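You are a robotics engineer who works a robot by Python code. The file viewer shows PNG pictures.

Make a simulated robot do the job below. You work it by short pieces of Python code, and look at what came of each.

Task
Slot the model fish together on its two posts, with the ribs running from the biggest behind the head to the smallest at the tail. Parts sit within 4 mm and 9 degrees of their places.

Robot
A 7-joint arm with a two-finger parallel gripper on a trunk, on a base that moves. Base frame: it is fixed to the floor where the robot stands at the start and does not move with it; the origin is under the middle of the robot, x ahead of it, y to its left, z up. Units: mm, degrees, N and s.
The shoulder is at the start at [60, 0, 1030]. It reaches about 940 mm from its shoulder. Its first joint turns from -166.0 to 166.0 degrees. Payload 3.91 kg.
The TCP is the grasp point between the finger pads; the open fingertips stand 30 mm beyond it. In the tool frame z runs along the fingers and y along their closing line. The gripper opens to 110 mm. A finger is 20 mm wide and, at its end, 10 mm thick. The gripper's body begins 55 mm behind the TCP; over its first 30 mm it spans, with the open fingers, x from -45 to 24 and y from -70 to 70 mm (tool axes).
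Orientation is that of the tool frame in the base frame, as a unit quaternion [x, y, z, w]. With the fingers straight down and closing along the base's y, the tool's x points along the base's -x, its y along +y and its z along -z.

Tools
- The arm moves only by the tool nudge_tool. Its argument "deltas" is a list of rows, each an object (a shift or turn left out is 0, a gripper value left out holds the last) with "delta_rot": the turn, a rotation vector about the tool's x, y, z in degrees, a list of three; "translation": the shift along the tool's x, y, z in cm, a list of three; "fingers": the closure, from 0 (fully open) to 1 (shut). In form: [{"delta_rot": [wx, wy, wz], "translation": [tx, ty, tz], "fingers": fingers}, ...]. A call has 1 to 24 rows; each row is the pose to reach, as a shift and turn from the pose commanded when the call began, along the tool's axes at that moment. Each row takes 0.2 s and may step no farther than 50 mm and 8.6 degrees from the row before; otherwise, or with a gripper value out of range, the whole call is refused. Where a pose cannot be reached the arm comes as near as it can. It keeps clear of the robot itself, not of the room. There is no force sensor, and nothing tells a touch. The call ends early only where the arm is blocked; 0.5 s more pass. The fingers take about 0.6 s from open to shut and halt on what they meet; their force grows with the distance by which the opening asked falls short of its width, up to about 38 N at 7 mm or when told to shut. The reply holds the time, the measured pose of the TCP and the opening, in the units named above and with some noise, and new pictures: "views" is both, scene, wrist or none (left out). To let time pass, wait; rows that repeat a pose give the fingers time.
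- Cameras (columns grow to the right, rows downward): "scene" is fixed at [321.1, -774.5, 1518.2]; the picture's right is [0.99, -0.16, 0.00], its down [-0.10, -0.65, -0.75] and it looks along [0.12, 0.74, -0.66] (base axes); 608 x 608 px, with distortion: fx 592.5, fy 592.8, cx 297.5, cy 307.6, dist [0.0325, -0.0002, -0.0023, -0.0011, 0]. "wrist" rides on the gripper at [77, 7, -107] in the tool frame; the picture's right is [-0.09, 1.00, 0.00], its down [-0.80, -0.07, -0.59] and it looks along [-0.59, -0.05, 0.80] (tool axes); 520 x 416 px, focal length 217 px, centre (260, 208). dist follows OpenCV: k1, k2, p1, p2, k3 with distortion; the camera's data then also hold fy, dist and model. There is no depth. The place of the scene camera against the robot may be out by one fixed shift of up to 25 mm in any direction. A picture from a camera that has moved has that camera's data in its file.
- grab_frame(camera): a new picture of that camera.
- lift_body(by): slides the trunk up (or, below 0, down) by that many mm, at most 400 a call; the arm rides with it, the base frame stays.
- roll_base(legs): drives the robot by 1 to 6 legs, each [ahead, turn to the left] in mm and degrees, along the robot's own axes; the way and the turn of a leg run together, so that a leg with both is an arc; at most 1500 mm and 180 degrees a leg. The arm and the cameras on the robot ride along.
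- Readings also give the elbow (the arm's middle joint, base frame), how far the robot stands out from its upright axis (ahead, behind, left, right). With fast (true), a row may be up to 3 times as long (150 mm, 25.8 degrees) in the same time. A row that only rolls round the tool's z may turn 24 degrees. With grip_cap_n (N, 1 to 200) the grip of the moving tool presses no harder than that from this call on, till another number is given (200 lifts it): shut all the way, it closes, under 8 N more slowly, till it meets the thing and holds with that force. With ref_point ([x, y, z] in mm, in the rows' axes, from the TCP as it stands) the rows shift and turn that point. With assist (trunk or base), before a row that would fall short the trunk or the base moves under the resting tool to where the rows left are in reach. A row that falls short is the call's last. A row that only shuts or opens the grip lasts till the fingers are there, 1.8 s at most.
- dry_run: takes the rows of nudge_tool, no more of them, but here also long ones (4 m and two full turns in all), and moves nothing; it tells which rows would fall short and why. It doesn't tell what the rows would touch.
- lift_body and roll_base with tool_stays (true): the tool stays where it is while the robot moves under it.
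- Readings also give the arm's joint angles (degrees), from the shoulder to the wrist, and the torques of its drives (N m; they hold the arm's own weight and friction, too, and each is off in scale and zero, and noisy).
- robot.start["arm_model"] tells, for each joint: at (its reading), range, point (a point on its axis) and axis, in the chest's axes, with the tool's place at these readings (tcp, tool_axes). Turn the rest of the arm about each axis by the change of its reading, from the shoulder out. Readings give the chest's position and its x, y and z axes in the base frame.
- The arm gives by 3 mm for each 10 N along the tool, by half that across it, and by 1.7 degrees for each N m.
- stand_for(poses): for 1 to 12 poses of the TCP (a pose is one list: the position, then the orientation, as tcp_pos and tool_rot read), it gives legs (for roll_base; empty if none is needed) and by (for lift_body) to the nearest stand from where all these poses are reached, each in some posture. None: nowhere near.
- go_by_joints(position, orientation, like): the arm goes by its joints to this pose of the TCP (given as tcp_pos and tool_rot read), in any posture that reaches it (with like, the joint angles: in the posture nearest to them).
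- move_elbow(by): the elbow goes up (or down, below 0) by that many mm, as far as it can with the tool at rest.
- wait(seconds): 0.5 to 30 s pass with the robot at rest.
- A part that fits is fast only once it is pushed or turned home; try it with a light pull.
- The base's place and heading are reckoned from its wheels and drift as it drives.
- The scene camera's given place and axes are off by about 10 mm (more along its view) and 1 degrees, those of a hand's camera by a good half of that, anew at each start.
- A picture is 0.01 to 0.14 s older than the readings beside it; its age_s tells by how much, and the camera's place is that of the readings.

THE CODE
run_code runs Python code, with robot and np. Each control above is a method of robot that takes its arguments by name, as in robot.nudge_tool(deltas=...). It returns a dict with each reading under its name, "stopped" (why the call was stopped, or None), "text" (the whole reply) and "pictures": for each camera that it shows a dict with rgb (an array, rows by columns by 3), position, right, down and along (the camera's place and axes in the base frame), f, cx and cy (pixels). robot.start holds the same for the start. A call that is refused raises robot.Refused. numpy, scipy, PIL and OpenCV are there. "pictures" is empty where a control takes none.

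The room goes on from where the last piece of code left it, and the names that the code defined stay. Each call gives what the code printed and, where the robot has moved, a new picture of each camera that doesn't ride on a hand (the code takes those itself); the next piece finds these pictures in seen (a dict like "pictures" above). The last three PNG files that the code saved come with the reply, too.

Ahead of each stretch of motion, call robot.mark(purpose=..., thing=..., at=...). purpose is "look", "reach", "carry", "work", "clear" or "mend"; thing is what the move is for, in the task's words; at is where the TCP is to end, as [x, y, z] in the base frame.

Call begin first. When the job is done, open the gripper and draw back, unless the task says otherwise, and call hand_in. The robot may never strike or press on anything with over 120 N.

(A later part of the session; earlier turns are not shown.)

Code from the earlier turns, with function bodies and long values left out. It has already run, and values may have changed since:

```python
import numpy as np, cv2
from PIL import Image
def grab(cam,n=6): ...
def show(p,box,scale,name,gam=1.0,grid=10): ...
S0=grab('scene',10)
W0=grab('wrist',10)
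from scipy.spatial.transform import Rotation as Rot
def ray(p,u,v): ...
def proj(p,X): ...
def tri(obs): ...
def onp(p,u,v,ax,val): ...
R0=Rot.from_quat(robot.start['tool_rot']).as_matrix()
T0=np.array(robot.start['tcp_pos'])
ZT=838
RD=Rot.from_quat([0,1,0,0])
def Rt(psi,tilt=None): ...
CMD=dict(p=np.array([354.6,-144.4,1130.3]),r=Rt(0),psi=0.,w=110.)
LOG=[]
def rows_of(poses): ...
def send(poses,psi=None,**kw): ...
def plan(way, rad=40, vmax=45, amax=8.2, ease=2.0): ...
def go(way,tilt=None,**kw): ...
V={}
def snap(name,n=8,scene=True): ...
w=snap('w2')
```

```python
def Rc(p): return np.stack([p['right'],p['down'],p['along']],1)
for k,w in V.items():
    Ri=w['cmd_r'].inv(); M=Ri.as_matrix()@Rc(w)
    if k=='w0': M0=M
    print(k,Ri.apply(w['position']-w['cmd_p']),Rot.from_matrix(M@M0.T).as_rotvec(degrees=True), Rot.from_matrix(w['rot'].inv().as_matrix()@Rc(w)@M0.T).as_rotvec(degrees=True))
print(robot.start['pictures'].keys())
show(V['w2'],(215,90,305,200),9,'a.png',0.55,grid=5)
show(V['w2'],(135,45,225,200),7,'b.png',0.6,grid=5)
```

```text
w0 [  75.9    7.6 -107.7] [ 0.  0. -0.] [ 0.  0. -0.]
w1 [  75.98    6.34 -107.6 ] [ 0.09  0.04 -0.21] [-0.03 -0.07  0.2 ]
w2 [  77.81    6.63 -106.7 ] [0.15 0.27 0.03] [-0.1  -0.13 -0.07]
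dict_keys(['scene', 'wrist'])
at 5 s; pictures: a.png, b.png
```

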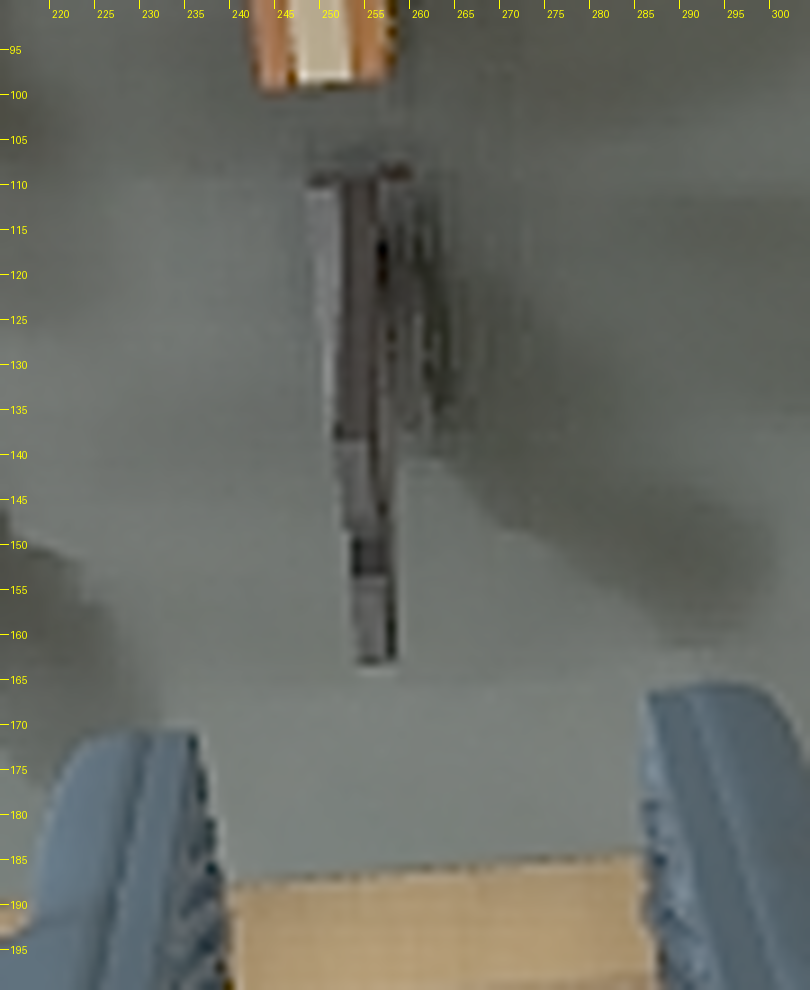

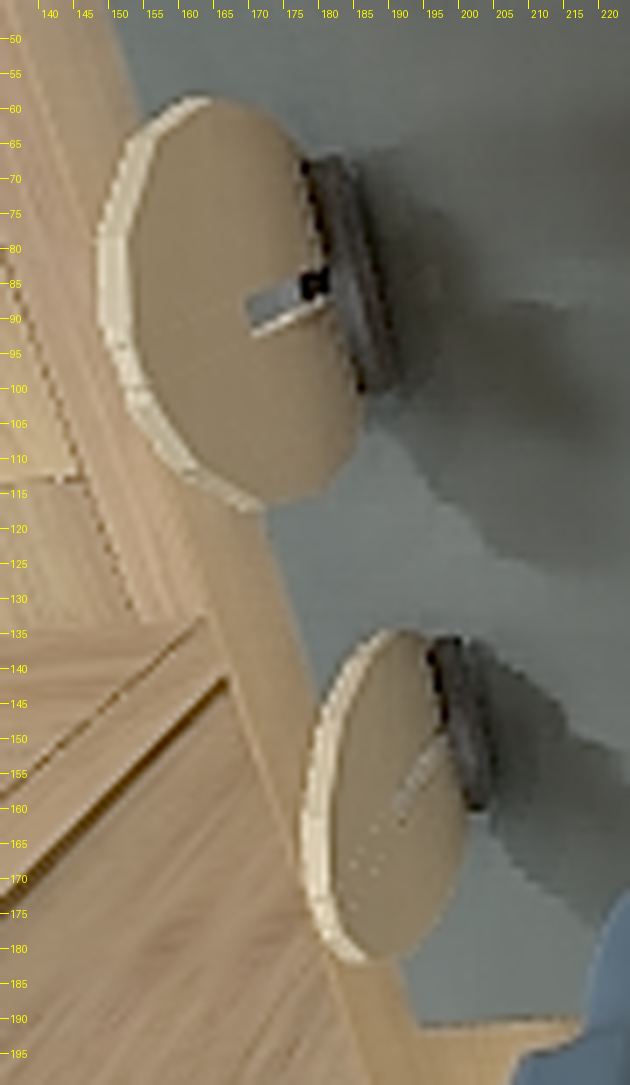

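```python
def tiles(items,name,r=10,scale=14,cols=4,gam=0.6):
    from PIL import ImageDraw
    ims=[]
    for it in items:
        p,u,v=it[:3]; x0=int(round(u))-r;y0=int(round(v))-r
        x0=max(0,min(x0,p['rgb'].shape[1]-2*r-1));y0=max(0,min(y0,p['rgb'].shape[0]-2*r-1))
        I=show(p,(x0,y0,x0+2*r+1,y0+2*r+1),scale,None,gam,grid=5); d=ImageDraw.Draw(I)
        X=(u-x0+.5)*scale;Y=(v-y0+.5)*scale; d.ellipse([X-2,Y-2,X+2,Y+2],fill=(255,0,0))
        if len(it)>3: d.text((30,I.size[1]-14),it[3],fill=(255,0,255))
        ims.append(I)
    s=ims[0].size[0]+4; O=Image.new('RGB',(s*cols,s*((len(ims)+cols-1)//cols)))
    for i,I in enumerate(ims): O.paste(I,(s*(i%cols),s*(i//cols)))
    O.save(name)
w1=V['w1'];w2=V['w2']
tiles([(W0,50.5,141.5,'mat'),(w1,121,152,'mat'),(w2,193.7,191.3,'mat'),(w2,434,172,'mat2'),
(w1,391,86,'labA'),(w1,391,98,'labB'),(w1,413.3,149,'slotA'),(w1,410.7,168,'slotB'),
(W0,86,214,'p1a'),(W0,97.5,213.7,'p1b'),(w1,179,233,'p1a'),(w1,231,220,'tail'),
(w1,292,165.5,'fR'),(w1,230.7,171,'fL'),(w2,286.2,166.3,'fR'),(w2,236,170.8,'fL')],'a.png')
tiles([(S0,410,523.5,'p1a'),(S0,405,505,'p1b'),(S0,398,486,'tail'),(S0,388,456,'tail2'),(w2,250,99,'tail'),(w2,243,7.5,'tail2'),(W0,116,210.5,'tail'),(w1,253,206,'tail2'),
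(W0,73.3,161.3,'d4'),(W0,114,160.3,'d3'),(w1,155.5,168.5,'d4'),(w1,203.5,158,'d3'),(S0,344,342.5,'slotA'),(S0,363.3,341,'slotB'),(W0,274.5,182,'slotA'),(W0,274.5,194.5,'slotB')],'b.png')
```

```text
at 5 s; pictures: a.png, b.png
```

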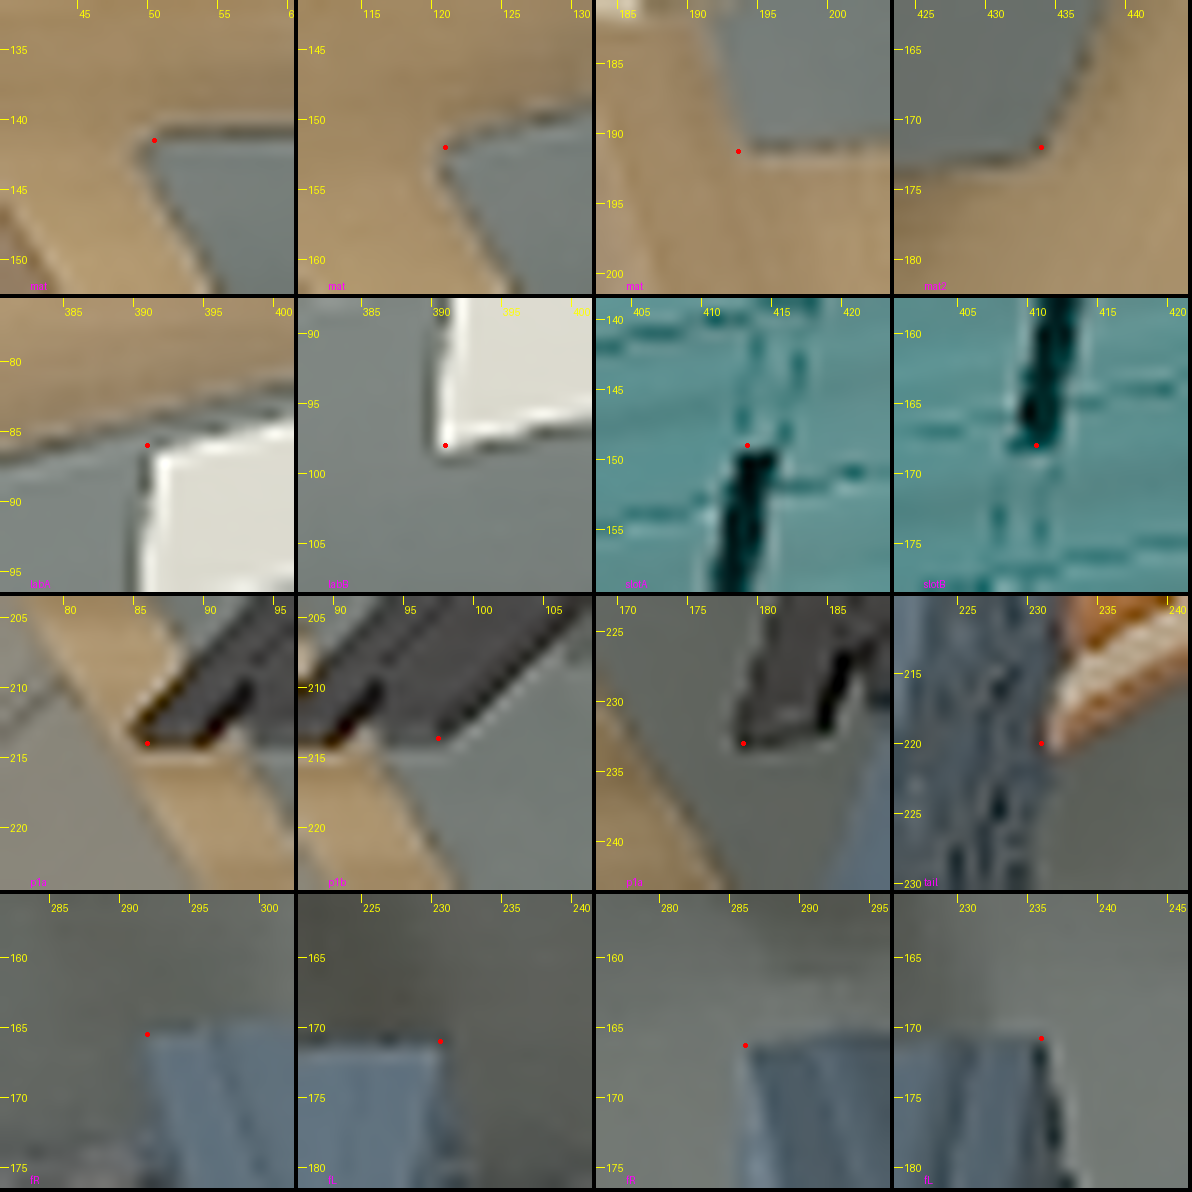

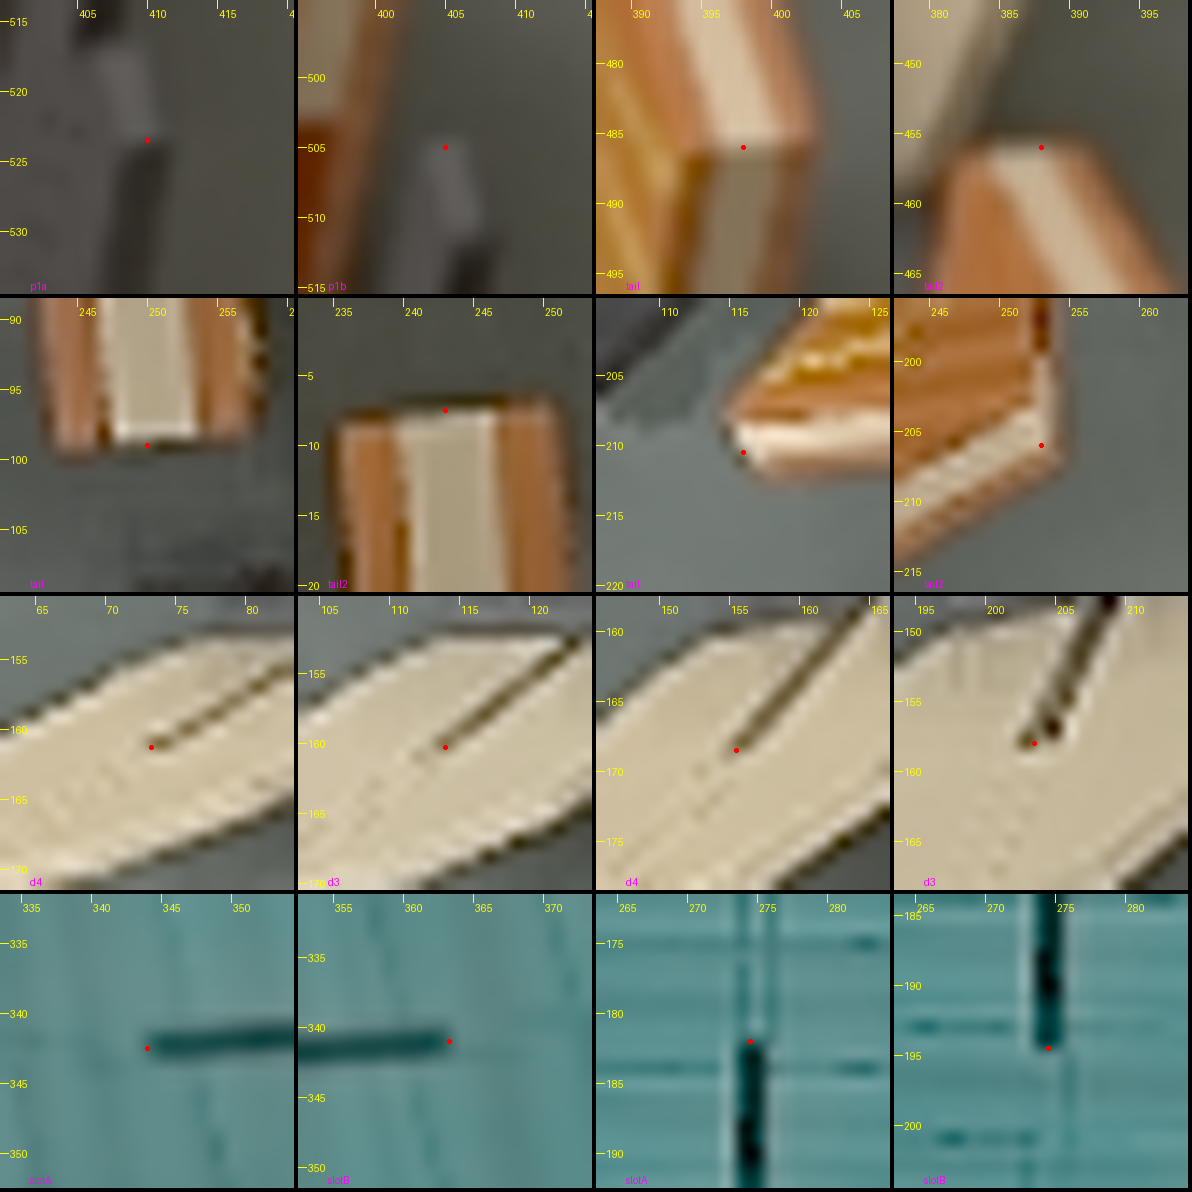

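```python
from scipy.optimize import least_squares
MOUNT0=dict(t=np.array([76.6,6.8,-107.3]),R=np.mean([ (w['cmd_r'].inv().as_matrix()@Rc(w)+w['rot'].inv().as_matrix()@Rc(w))/2 for w in V.values()],0))
MOUNT0['R']=Rot.from_matrix(MOUNT0['R']).as_matrix()
def mkcam(pos,R,base):
    c={k:base[k] for k in('f','cx','cy','fy','dist','rgb') if k in base}
    if 'dist' not in base: c['cx']=259.5;c['cy']=207.5
    c.update(position=pos,right=R[:,0],down=R[:,1],along=R[:,2]); return c
def toolprior(w,wc=1.0):
    # mean of the commanded pose, the reading and the pose in the camera's data
    R2=Rot.from_matrix(Rc(w)@MOUNT0['R'].T); p2=w['position']-R2.apply(MOUNT0['t'])
    dr=((w['rot']*w['cmd_r'].inv()).as_rotvec()+(R2*w['cmd_r'].inv()).as_rotvec())/(2+wc)
    return (wc*w['cmd_p']+w['tcp']+p2)/(2+wc), Rot.from_rotvec(dr)*w['cmd_r']
CAL=dict(m=np.zeros(6),s=np.zeros(6))
def mount(m=None):
    m=CAL['m'] if m is None else m
    return MOUNT0['t']+m[:3], Rot.from_rotvec(m[3:6],degrees=True).as_matrix()@MOUNT0['R']
def toolpose(w,d=None):
    if 'prior' not in w: w['prior']=toolprior(w)
    p,r=w['prior']; d=w.get('d',np.zeros(6)) if d is None else d
    return p+d[:3], Rot.from_rotvec(d[3:],degrees=True)*r
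def wcam(w,m=None,d=None):
    t,R=mount(m); p,r=toolpose(w,d)
    return mkcam(p+r.apply(t),r.as_matrix()@R,w)
def tcam(w,m=None):
    t,R=mount(m); return mkcam(t,R,w)
RS0=Rot.from_matrix(Rc(S0)).as_matrix()
def scam(S=None,s=None):
    s=CAL['s'] if s is None else s
    return mkcam(S0['position']+s[:3],Rot.from_rotvec(s[3:6],degrees=True).as_matrix()@RS0,S0 if S is None else S)
OBS={'mat':{'w0':(48.6,141.2),'w1':(120,152.2),'w2':(193.7,191.8)},
'labA':{'S':(292.2,370.3),'w0':(259.3,136.5),'w1':(391.3,86.3)},'labB':{'S':(301.8,369.6),'w0':(259.5,144.6),'w1':(390.3,98.6)},
'labC':{'S':(282.3,286.6),'w0':(368.8,133)},'labD':{'S':(290.6,286.2),'w0':(366.5,141.3)},
'slotA':{'S':(344,342.2),'w0':(274.6,182),'w1':(413.7,149.3)},'slotB':{'S':(363.2,341.1),'w0':(274.5,194.5),'w1':(410.6,168.3)},
'p1a':{'S':(409.8,523.6),'w0':(85.2,213.5),'w1':(178.6,232.3),'w2':(256,163.2)},
'p1b':{'S':(404.7,504.4),'w0':(98.3,213.4),'w2':(253.8,138.3)},
'tail':{'S':(398.3,485.9),'w0':(116,210),'w2':(250,98.8)},'tail2':{'S':(386.6,455.7),'w1':(253.4,205),'w2':(243.1,7.5)}}
FING=[((10,-55,30),(181,175.5)),((-10,-55,30),(188.7,198.5)),((10,55,30),(343.3,161)),((-10,55,30),(339.3,186)),
((10,20,30),(291.7,165.3)),((10,-20,30),(230.9,170.9)),((10,16.2,30),(286.2,166.1)),((10,-16.2,30),(236.1,170.6))]
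PLANE=['mat','labA','labB','labC','labD']
PT={}
def ba(verbose=True):
    views=sorted({v for o in OBS.values() for v in o if v!='S'}); names=list(OBS)
    X0=[tri([((scam() if v=='S' else wcam(V[v])),*uv) for v,uv in OBS[n].items()])[0] for n in names]
    x0=np.r_[CAL['m'],CAL['s'],np.zeros(6*len(views)),np.ravel(X0)]
    def f(x,det=False):
        m=x[:6];s=x[6:12];D=x[12:12+6*len(views)].reshape(-1,6);X=x[12+6*len(views):].reshape(-1,3)
        C={v:wcam(V[v],m,D[i]) for i,v in enumerate(views)};C['S']=scam(s=s)
        r=[m[:3]/5,m[3:]/.7,s[:3]/18,s[3:]/1.,(D[:,:3]/.4).ravel(),(D[:,3:]/.13).ravel()]
        for i,n in enumerate(names):
            e={v:proj(C[v],X[i])[0]-uv for v,uv in OBS[n].items()}; r+=[a/.3 for a in e.values()]
            if det: print(n,X[i],{k:a.round(1).tolist() for k,a in e.items()}); PT[n]=X[i]
        z=np.array([X[names.index(n),2] for n in PLANE]); r.append((z-z.mean())/.4)
        e=proj(tcam(W0,m),np.array([a for a,b in FING],float))-np.array([b for a,b in FING]); r.append(e.ravel()/.5)
        if det: print('fing',e.ravel().round(1)); print(D)
        return np.concatenate(r)
    o=least_squares(f,x0); f(o.x,True); sd=np.sqrt(np.diag(np.linalg.inv(o.jac.T@o.jac)))
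    CAL['m']=o.x[:6];CAL['s']=o.x[6:12]
    for i,v in enumerate(views): V[v]['d']=o.x[12+6*i:18+6*i]
    print('m',o.x[:6],sd[:6],'\ns',o.x[6:12],sd[6:12],'cost',o.cost)
ba()
```

```text
mat [ 380.83 -536.27  834.69] {'w0': [0.1, 0.2], 'w1': [-0.2, -0.2], 'w2': [-0.0, -0.0]}
labA [ 409.54 -148.75  834.66] {'S': [0.0, 0.0], 'w0': [-0.1, 0.0], 'w1': [0.0, -0.0]}
labB [ 424.31 -149.52  834.71] {'S': [0.1, -0.1], 'w0': [0.1, -0.2], 'w1': [-0.1, 0.1]}
labC [422.81  52.02 834.68] {'S': [-0.1, 0.0], 'w0': [0.0, 0.1]}
labD [437.82  50.73 834.72] {'S': [0.1, -0.0], 'w0': [0.0, -0.1]}
slotA [ 493.99 -126.69  859.04] {'S': [0.0, 0.2], 'w0': [-0.1, 0.0], 'w1': [0.2, 0.0]}
slotB [ 523.98 -128.04  858.41] {'S': [-0.0, -0.1], 'w0': [0.1, 0.2], 'w1': [-0.1, -0.1]}
p1a [ 484.56 -464.82  928.07] {'S': [-0.1, 0.1], 'w0': [0.1, 0.0], 'w1': [0.2, 0.2], 'w2': [-0.1, 0.1]}
p1b [ 486.31 -442.85  927.83] {'S': [0.3, 0.0], 'w0': [-0.4, -0.2], 'w2': [-0.1, -0.2]}
tail [ 488.04 -415.28  919.34] {'S': [-0.1, -0.1], 'w0': [0.0, -0.2], 'w2': [0.1, 0.1]}
tail2 [ 492.27 -360.47  896.64] {'S': [-0.1, -0.0], 'w1': [-0.1, -0.0], 'w2': [0.1, -0.0]}
fing [-0.1 -0.2  0.5  0.9  0.3 -0.4  0.5  0.7 -1.1  0.1  0.5 -0.2 -1.3 -0.2  0.9 -0.4]
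[[-0.09 -0.08 -0.07  0.06 -0.01 -0.03]
 [-0.05  0.02  0.09 -0.07  0.06  0.01]
 [ 0.14  0.04 -0.02  0.01 -0.03 -0.05]]
m [-2.17 -3.06  3.78 -0.7   0.3   0.33] [0.46 0.4  0.44 0.13 0.17 0.13] 
s [  0.97  19.33 -13.66  -0.31   0.3   -0.29] [4.5  1.78 6.16 0.28 0.41 0.19] cost 20.450696518973196
at 5 s; pictures: none, as the robot has not moved
```

```python
YAW=-3.8
def Rz(a): return Rot.from_euler('z',a,degrees=True).as_matrix()
ORG=np.array([509.0,-127.4,834.7])
def toT(X): return (np.asarray(X)-ORG)@Rz(YAW)
def frT(X): return np.asarray(X,float)@Rz(YAW).T+ORG
def onT(c,u,v,ax,val):
    d=ray(c,u,v)@Rz(YAW); o=toT(c['position']); return o+d*(val-o[ax])/d[ax]
for n in PT: print(n,toT(PT[n]))
def rect(c,ax,val,ra,rb,res=8,gam=.6,name=None,grid=10):
    # rectified view on a plane of the table frame; ra: range of first free axis (to the right), rb: second (up)
    from PIL import ImageDraw
    a=np.arange(ra[0],ra[1],1/res);b=np.arange(rb[1],rb[0],-1/res);A,B=np.meshgrid(a,b)
    P=np.zeros(A.shape+(3,)); fr=[i for i in range(3) if i!=ax]
    if ax==2: fr=[1,0]
    P[...,ax]=val;P[...,fr[0]]=A;P[...,fr[1]]=B
    uv=proj(c,frT(P.reshape(-1,3))).reshape(A.shape+(2,)).astype(np.float32)
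    im=cv2.remap(c['rgb'].astype(np.float32),uv[...,0],uv[...,1],cv2.INTER_CUBIC)
    I=Image.fromarray((np.clip(im/255,0,1)**gam*255).astype(np.uint8));d=ImageDraw.Draw(I)
    for x in range(int(np.ceil(ra[0]/grid))*grid,int(ra[1]),grid): X=(x-ra[0])*res;d.line([X,0,X,8],fill=(255,255,0));d.text((X+2,8),str(x),fill=(255,255,0))
    for y in range(int(np.ceil(rb[0]/grid))*grid,int(rb[1]),grid): Y=(rb[1]-y)*res;d.line([0,Y,8,Y],fill=(255,255,0));d.text((10,Y-5),str(y),fill=(255,255,0))
    if name: I.save(name)
    return I
def stack(ims,name,ax=0):
    w=max(i.size[0] for i in ims) if ax==0 else sum(i.size[0]+4 for i in ims); h=sum(i.size[1]+4 for i in ims) if ax==0 else max(i.size[1] for i in ims)
    O=Image.new('RGB',(w,h));o=0
    for i in ims: O.paste(i,(0,o) if ax==0 else (o,0)); o+=i.size[1-ax]+4
    O.save(name)
cS=scam();c0=wcam(W0);c1=wcam(w1);c2=wcam(w2)
print('spine end',toT(tri([(cS,461,385.5),(c0,231.7,238.7)])[0]))
print('post2 top',onT(cS,314.5,159.6,2,93.2),onT(cS,315,205,2,0))
stack([rect(c,0,-4,(-350,-180),(-10,110),4) for c in (c0,c1)],'a.png')
stack([rect(c,0,141,(-130,260),(-10,40),3.5) for c in (c0,c1,cS)],'b.png')
stack([rect(c,2,24,(-80,250),(-65,65),3.5) for c in (c0,c1,cS)],'c.png')
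```

```text
mat [-100.79 -416.46   -0.01]
labA [-97.83 -27.89  -0.04]
labB [-83.03 -27.68   0.01]
labC [-97.9  173.32  -0.02]
labD [-82.83 173.02   0.02]
slotA [-15.02  -0.29  24.34]
slotB [14.99  0.36 23.71]
p1a [  -2.03 -338.3    93.37]
p1b [  -1.73 -316.26   93.13]
tail [  -1.84 -288.64   84.64]
tail2 [  -1.25 -233.66   61.94]
spine end [ 138.57 -100.93   21.81]
post2 top [ -8.28 458.28  93.2 ] [ -8.37 436.59   0.  ]
at 5 s; pictures: a.png, b.png, c.png
```

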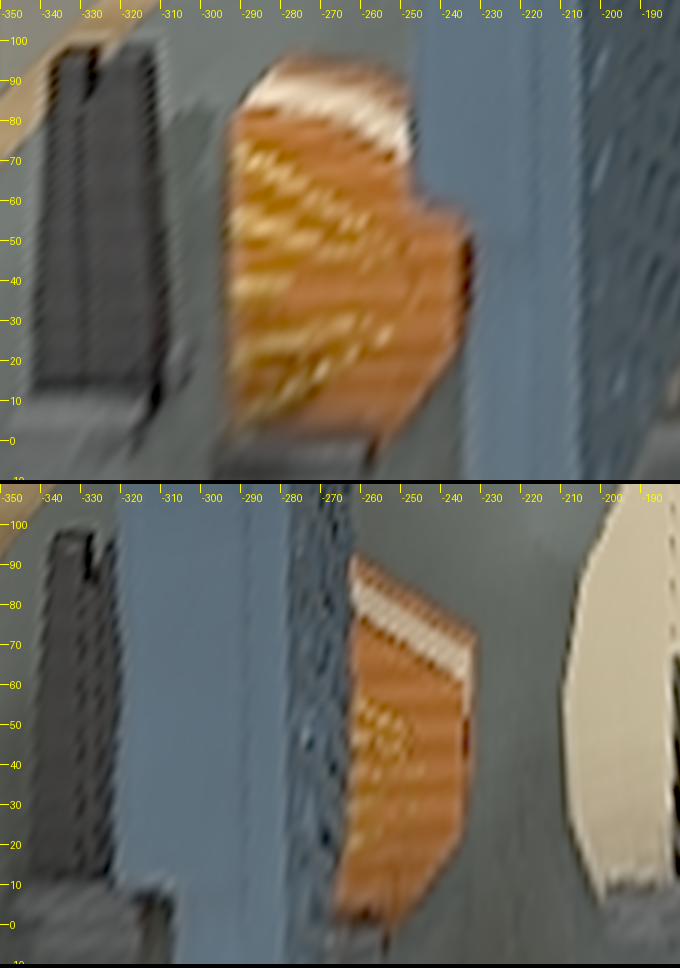

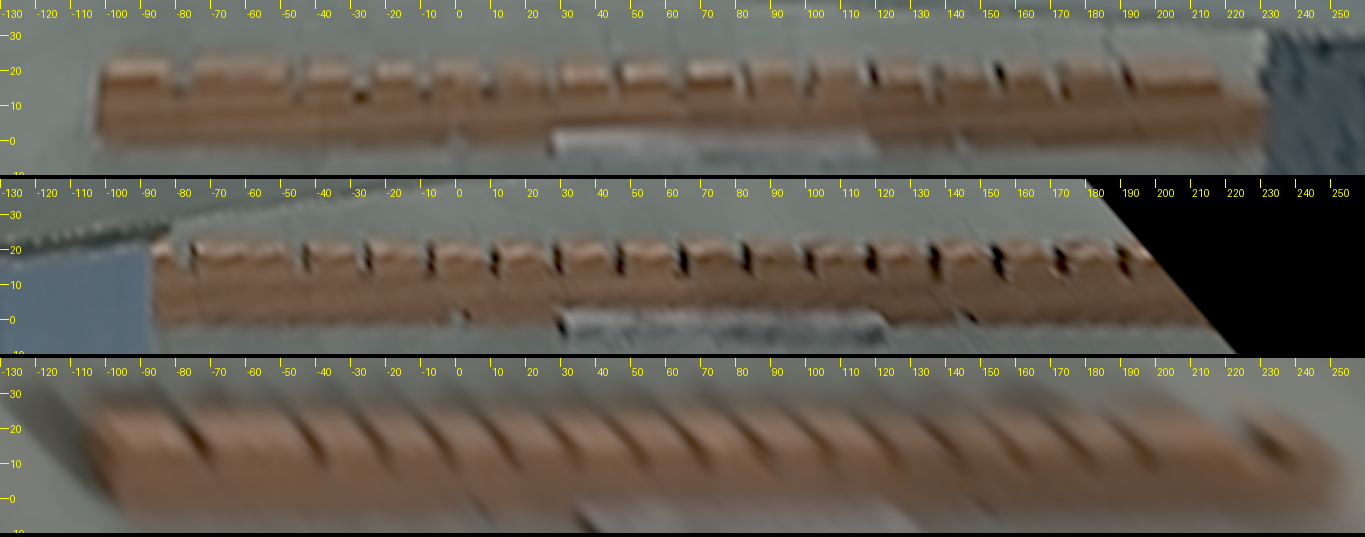

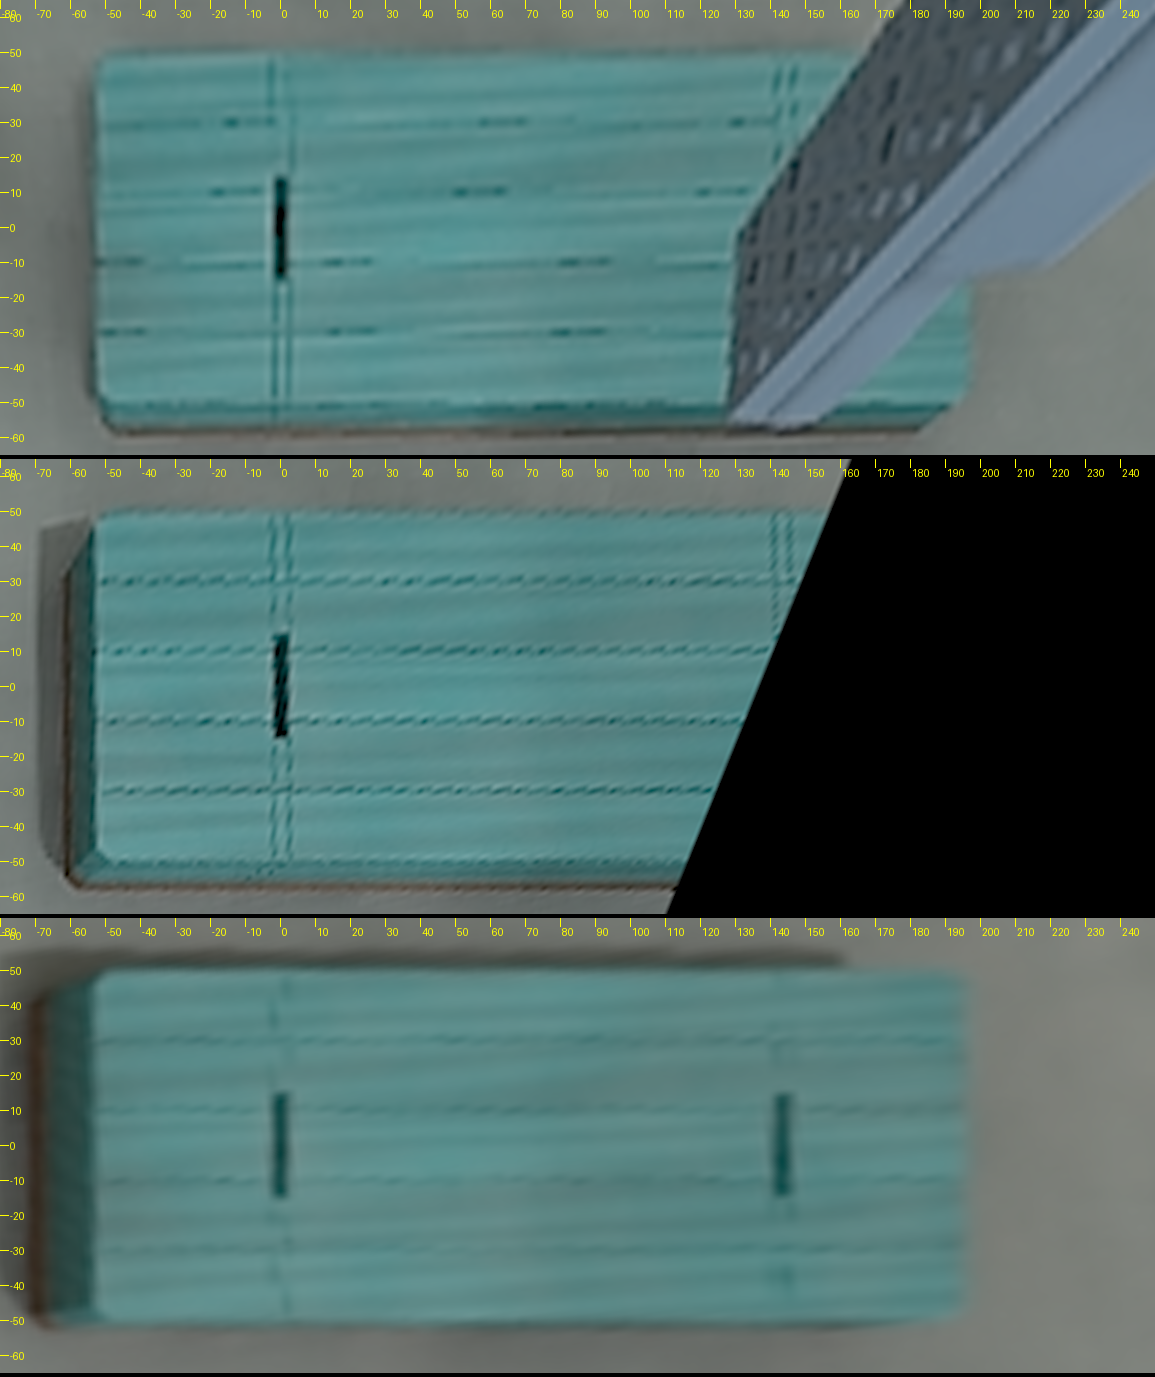

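```python
def grip(w,**kw): return send([(CMD['p'],CMD['r'],w)],**kw)
g=frT([-1.9,-327.3,83]); print(g)
robot.mark(purpose='reach',thing='near post',at=g.tolist())
go([(g[0],g[1],975,YAW-90,24),(*g,YAW-90,20)],rad=10,vmax=30)
grip(0)
w=snap('w3')
show(w,(200,90,320,260),6,'a.png',0.55,grid=10)
```

```text
[ 485.41 -453.85  917.7 ]
t 6.3 cmd [ 485.41 -453.85  917.7 ] err [-0.31 -0.25  0.6 ] drot [-0.01 -0.16 -0.01] grip 20.2 stopped None
t 6.9 cmd [ 485.41 -453.85  917.7 ] err [-0.21 -0.25  0.6 ] drot [-0.01 -0.16 -0.01] grip 3.3 stopped None
at 7 s; pictures: scene, a.png
```

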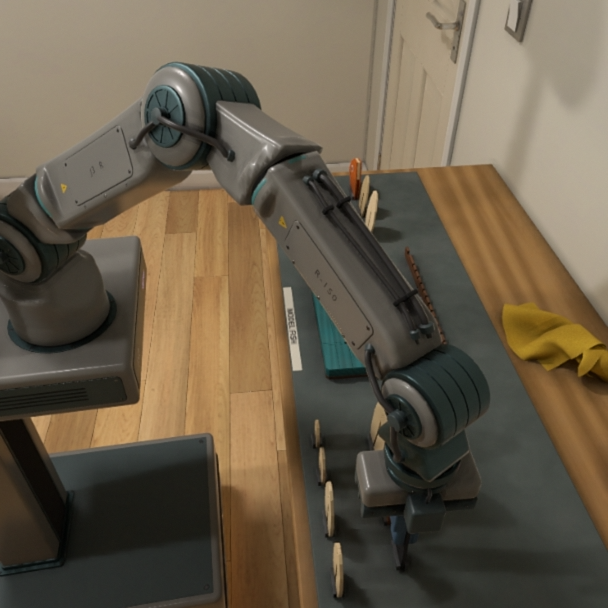

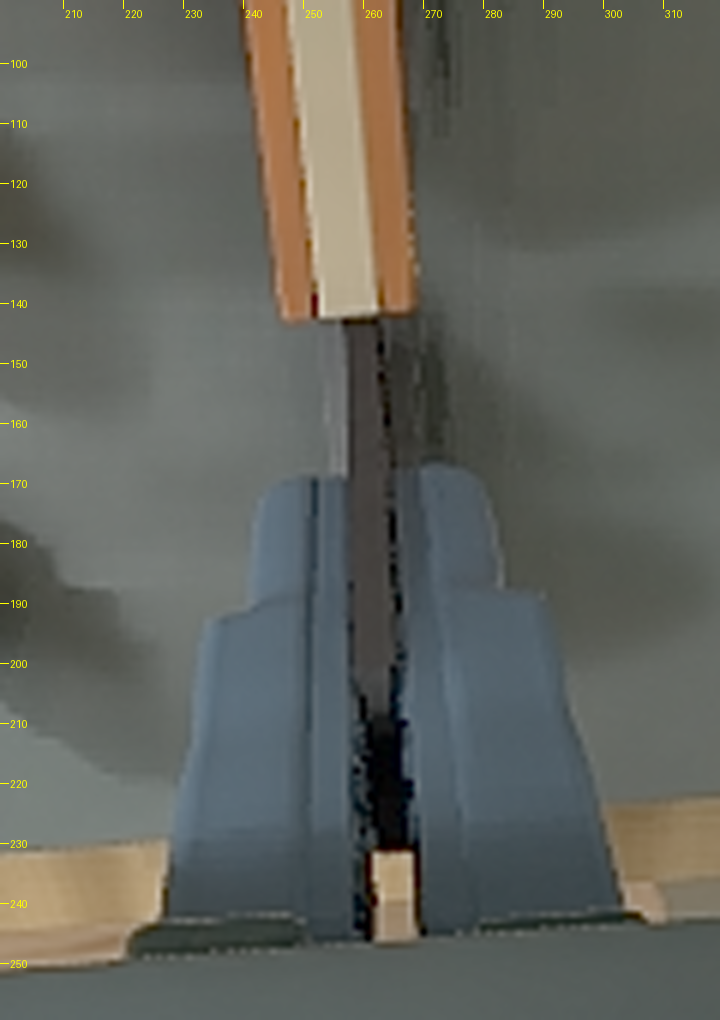

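```python
def T(x,y,z,psi=0,w=0): return (*frT([x,y,z]),YAW+psi,w)
robot.mark(purpose='carry',thing='near post',at=frT([0,0,88]).tolist())
go([T(-1.9,-327.3,120,-90),T(-1.9,-327.3,200,-90),T(0,-120,200,-30),T(0,0,165,0),T(0,0,120,0)],rad=[5,45,60,35])
w=snap('w4')
show(w,(0,0,520,280),2.5,'a.png',0.8,grid=20)
show(w,(225,100,295,200),10,'b.png',0.55,grid=5)
show(w['S'],(320,270,390,360),10,'c.png',0.55,grid=5)
```

```text
t 10.6 cmd [ 509.  -127.4  954.7] err [-0.5  0.3 -0.3] drot [ 0.11 -0.    0.02] grip 3.3 stopped None
at 11 s; pictures: scene, a.png, b.png, c.png
```

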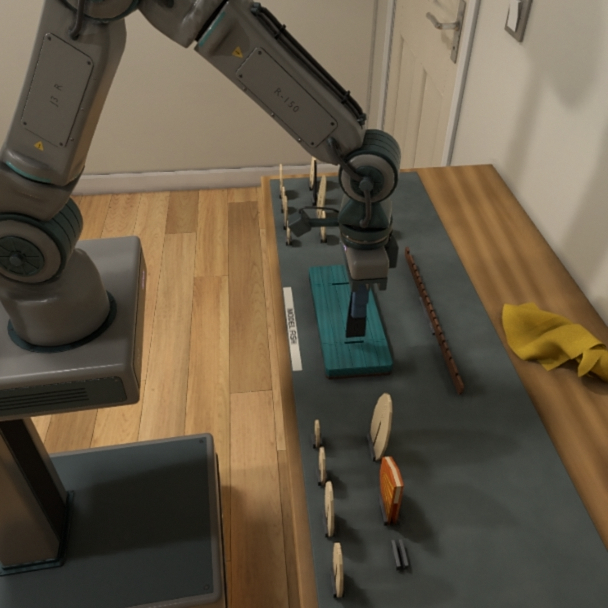

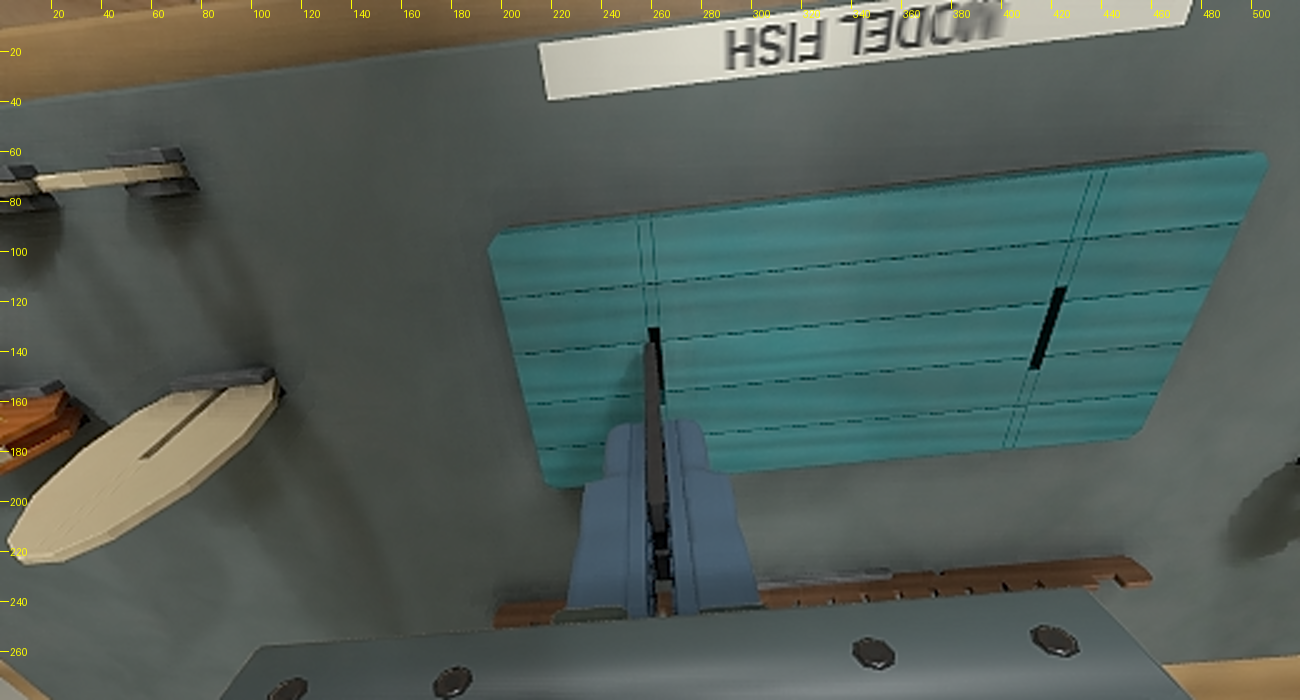

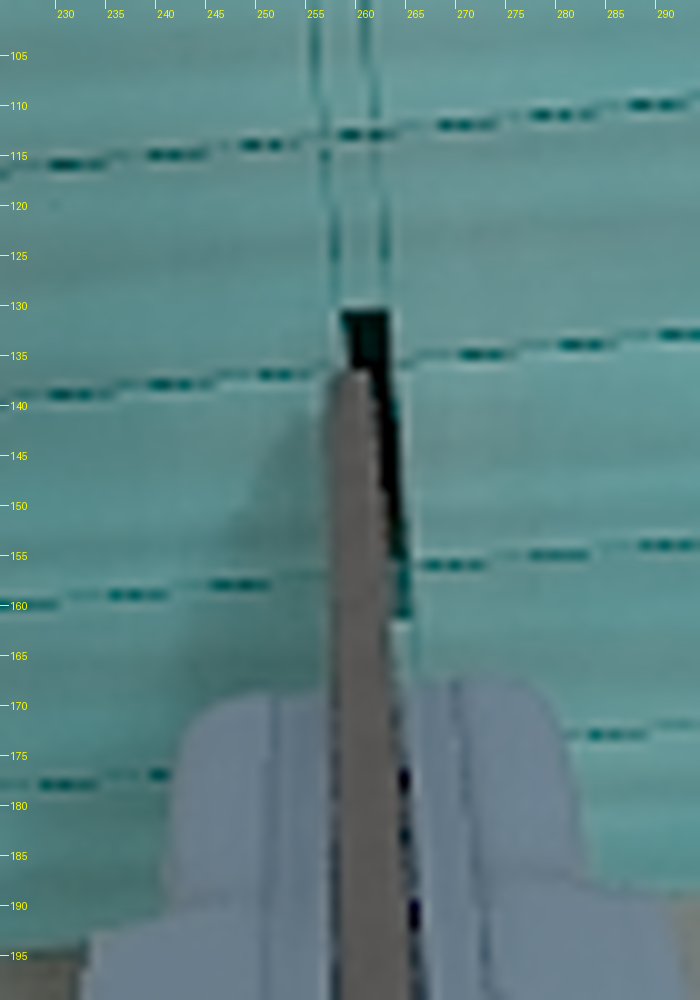

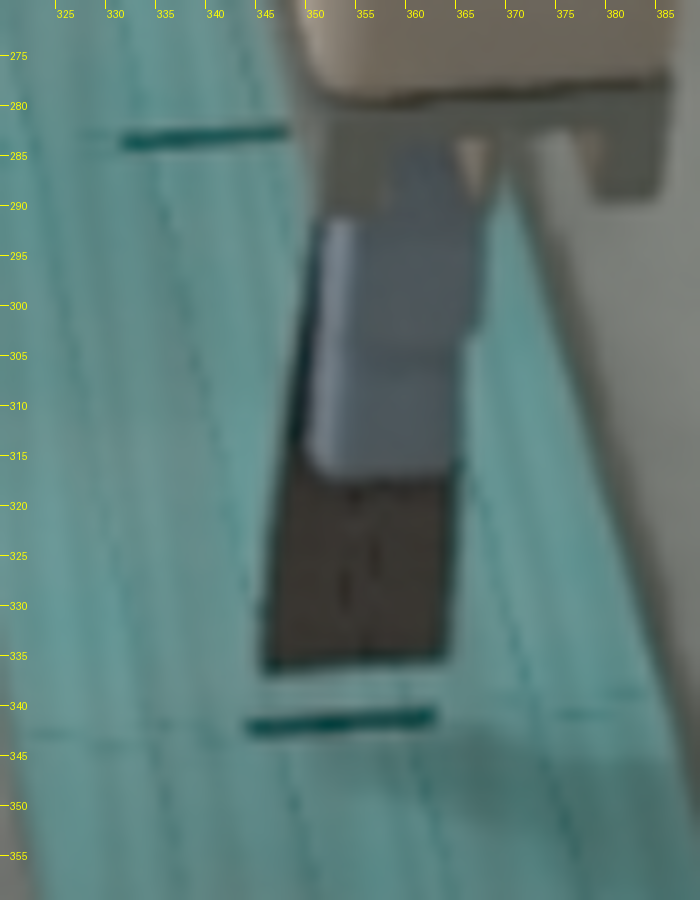

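```python
from scipy.ndimage import map_coordinates, gaussian_filter1d
def samp(img,uv):
    return np.stack([map_coordinates(img[...,c],[uv[...,1],uv[...,0]],order=1,mode='nearest') for c in range(3)],-1)
def measure(img,uv,nrm,kind='step',R=2.5,along=1.0,thr=8,sign=0):
    # sub-pixel offset along nrm of a step edge or a dark line; returns offsets and strengths
    s=np.arange(-R-2,R+2.01,.25); tg=np.stack([-nrm[:,1],nrm[:,0]],1)
    pr=np.mean([samp(img,uv[:,None]+s[None,:,None]*nrm[:,None]+a*tg[:,None]) for a in np.linspace(-along,along,5)],0)
    if kind=='step':
        g=gaussian_filter1d(pr,2,axis=1,order=1)*4
        G=np.linalg.norm(g,axis=2)/1.73 if sign==0 else sign*g.mean(2)
    else: G=gaussian_filter1d(pr.mean(2),2.5,axis=1,order=2)*16
    m=np.abs(s)<=R; i=np.argmax(np.where(m,G,-1e9),1); k=np.arange(len(i))
    a,b,c=G[k,i-1],G[k,i],G[k,i+1]; ok=(b>=a)&(b>=c)&(b>thr)
    off=s[i]+.25*.5*(a-c)/np.where(np.abs(a-2*b+c)<1e-9,-1e-9,a-2*b+c)
    H,Wd=img.shape[:2]; ok&=(uv[:,0]>4)&(uv[:,0]<Wd-5)&(uv[:,1]>4)&(uv[:,1]<H-5)
    return off,ok,b
def handmask(w):
    m=np.zeros((416,520),np.uint8); cv2.fillPoly(m,[np.array([[0,262],[100,254],[435,230],[520,230],[520,416],[0,416]])],1)
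    c=tcam(w); h=max(w['grip'],3.5)/2
    for sg in(1,-1):
        for z0,z1,th in((30,0,10),(2,-60,17)):
            P=[[x,sg*y,z] for x in(-11,11) for y in(h-1,h+th+1) for z in(z0+1,z1)]
            cv2.fillConvexPoly(m,cv2.convexHull(proj(c,np.array(P,float)).round().astype(np.int32)),1)
    return cv2.dilate(m,np.ones((7,7),np.uint8))>0
# static model, in the table frame; G holds its numbers
G=dict(ox=0.,oy=0.,yaw=0.,zt=0.,zb=24.,hw=50.,y0=-53.,y1=197.,sl=15.,sw=2.2,s2=144.,lx0=-97.85,lx1=-82.9,ly0=-27.8,ly1=173.2,lyaw=0.,mx=-100.8,mx1=200.,my=-416.4)
GS=dict(ox=5,oy=5,yaw=1,zt=5,zb=5,hw=1,y0=1,y1=1,sl=1,sw=1,s2=.05,lx0=2,lx1=2,ly0=2,ly1=2,lyaw=.3,mx=3,mx1=20,my=3)
G0=dict(G)
def static(G):
    L={};z=G['zb']
    for x in(-30,-10,10,30): L['pl%d'%x]=([x,-48,z],[x,192,z],'line',0)
    L['far']=([G['hw'],-44,z],[G['hw'],188,z],'step',0)
    L['y1']=([-43,G['y1'],z],[43,G['y1'],z],'step',0); L['y0']=([-43,G['y0'],z],[43,G['y0'],z],'step',0)
    for k,y in(('a',0),('b',G['s2'])):
        L['sl'+k]=([-12,y-G['sw'],z],[12,y-G['sw'],z],'step',0);L['sr'+k]=([-12,y+G['sw'],z],[12,y+G['sw'],z],'step',0)
        L['sn'+k]=([-G['sl'],y-.7,z],[-G['sl'],y+.7,z],'step',0);L['sf'+k]=([G['sl'],y-.7,z],[G['sl'],y+.7,z],'step',0)
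    R=Rz(G['yaw']);o=np.array([G['ox'],G['oy'],0])
    L={k:(R@a+o,R@b+o,t,s) for k,(a,b,t,s) in L.items()}
    z=G['zt'];R=Rz(G['yaw']+G['lyaw'])
    M={'lx0':([G['lx0'],-24,z],[G['lx0'],170,z]),'lx1':([G['lx1'],-24,z],[G['lx1'],170,z]),'ly0':([-95,G['ly0'],z],[-86,G['ly0'],z]),'ly1':([-95,G['ly1'],z],[-86,G['ly1'],z]),
       'mxa':([G['mx'],-410,z],[G['mx'],-40,z]),'mxb':([G['mx'],185,z],[G['mx'],550,z]),'mx1':([G['mx1'],-410,z],[G['mx1'],550,z]),'my':([-95,G['my'],z],[190,G['my'],z])}
    L.update({k:(R@a+o,R@b+o,'step',0) for k,(a,b) in M.items()})
    return L
print(onT(c2,434,172.5,2,0))
G['mx1']=G0['mx1']=float(onT(c2,434,172.5,2,0)[0])
def collect(c,L,mask=None,skip=(),step=3.,R=2.,only=None):
    out=[]
    for k,(a,b,kind,sg) in L.items():
        if k in skip or (only and k not in only): continue
        t=np.linspace(0,1,400); X=frT(a+t[:,None]*(b-a)); vis=(X-c['position'])@c['along']>30
        if vis.sum()<2: continue
        t=t[vis];X=X[vis]; uv=proj(c,X); H,Wd=c['rgb'].shape[:2]
        ins=(uv[:,0]>5)&(uv[:,0]<Wd-6)&(uv[:,1]>5)&(uv[:,1]<H-6)
        if ins.sum()<2: continue
        t=t[ins];uv=uv[ins]; s=np.r_[0,np.cumsum(np.linalg.norm(np.diff(uv,axis=0),axis=1))]
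        t=np.interp(np.linspace(0,s[-1],max(2,int(s[-1]/step))),s,t)
        uv=proj(c,frT(a+t[:,None]*(b-a))); d=proj(c,frT(a+(t[:,None]+1e-3)*(b-a)))-uv; d/=np.linalg.norm(d,axis=1)[:,None]; n=np.stack([-d[:,1],d[:,0]],1)
        short=np.linalg.norm(b-a)<3
        off,ok,st=measure(c['rgb'],uv,n,kind,R=min(R,1.5) if k[0]=='s' else R,along=.3 if short else (2.5 if kind=='line' else 1.2),thr=3 if kind=='line' else 5,sign=sg)
        if mask is not None: ok&=~mask[uv[:,1].round().astype(int),uv[:,0].round().astype(int)]
        if ok.any(): out.append((k,t[ok],(uv+off[:,None]*n)[ok],n[ok]))
    return out
def eres(c,L,ms):
    return [np.sum((proj(c,frT(L[k][0]+t[:,None]*(L[k][1]-L[k][0])))-uv)*n,1) for k,t,uv,n in ms]
def report(c,L,ms): print('  '.join('%s %.2f/%.2f(%d)'%(m[0],np.median(r),1.48*np.median(np.abs(r-np.median(r))),len(r)) for m,r in zip(ms,eres(c,L,ms))))
L=static(G)
for k in('w0','w1','w2','w4'):
    c=wcam(V[k]); print(k); report(c,L,collect(c,L,handmask(V[k])))
print('S');report(scam(),L,collect(scam(),L))
```

```text
[ 237.31 -415.92    0.  ]
w0
pl-30 -0.01/0.28(28)  pl-10 0.24/0.41(26)  pl10 -0.02/0.30(27)  pl30 0.11/0.28(26)  far 0.33/0.28(30)  y1 -0.11/0.08(2)  y0 0.43/0.15(12)  sla 0.10/0.02(3)  sra -0.02/0.11(3)  sna -0.01/0.17(2)  sfa 0.21/0.01(2)  lx0 0.16/0.14(35)  lx1 0.23/0.27(34)  ly0 0.11/0.10(2)  ly1 -0.37/0.14(2)  mxa -0.38/0.42(66)  mxb 0.53/0.23(46)  my -0.55/0.11(30)
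w1
pl-30 -0.25/0.09(45)  pl-10 -0.07/0.13(46)  pl10 -0.20/0.11(46)  pl30 -0.02/0.12(47)  far 0.40/0.33(46)  y0 0.18/0.19(17)  sla 0.23/0.06(5)  sra 0.12/0.13(5)  sna -0.27/0.01(2)  sfa -0.16/0.01(2)  lx0 -0.41/0.10(40)  lx1 0.22/0.08(41)  ly0 0.22/0.09(2)  mxa -0.67/0.44(88)  my -0.71/0.12(30)
w2
mxa -1.36/0.34(41)  mx1 0.04/0.30(58)  my -0.47/0.31(36)
w4
pl-30 0.54/0.10(95)  pl-10 0.65/0.16(89)  pl10 0.53/0.13(82)  pl30 0.64/0.22(64)  far 1.16/0.30(47)  y1 1.03/0.14(36)  y0 2.11/0.00(1)  sla -0.96/0.22(6)  sna 0.95/0.31(2)  slb 1.55/0.06(6)  srb 1.43/0.02(9)  snb 0.27/0.48(2)  sfb 0.50/0.00(1)  lx0 0.72/0.14(33)  lx1 1.95/0.14(71)  ly0 2.06/0.00(1)  ly1 0.41/0.01(2)  mxa -1.41/0.30(64)
S
pl-30 -0.30/0.32(28)  pl-10 0.03/0.20(33)  pl10 -0.27/0.13(33)  pl30 -0.03/0.19(32)  far -0.05/0.09(32)  y1 -0.48/0.16(15)  y0 -0.02/0.15(19)  sla -0.14/0.08(5)  sra 0.05/0.05(5)  sna -0.07/0.20(2)  sfa -0.18/0.02(2)  slb 1.47/0.12(3)  srb -0.01/0.10(4)  snb -0.33/0.07(2)  sfb 0.00/0.02(2)  lx0 -0.01/0.16(27)  lx1 0.05/0.14(27)  ly0 -0.16/0.10(2)  ly1 -0.37/0.09(2)  mxa -0.43/0.27(55)  mxb -0.54/0.24(34)  mx1 -1.01/0.27(136)
at 11 s; pictures: none, as the robot has not moved
```

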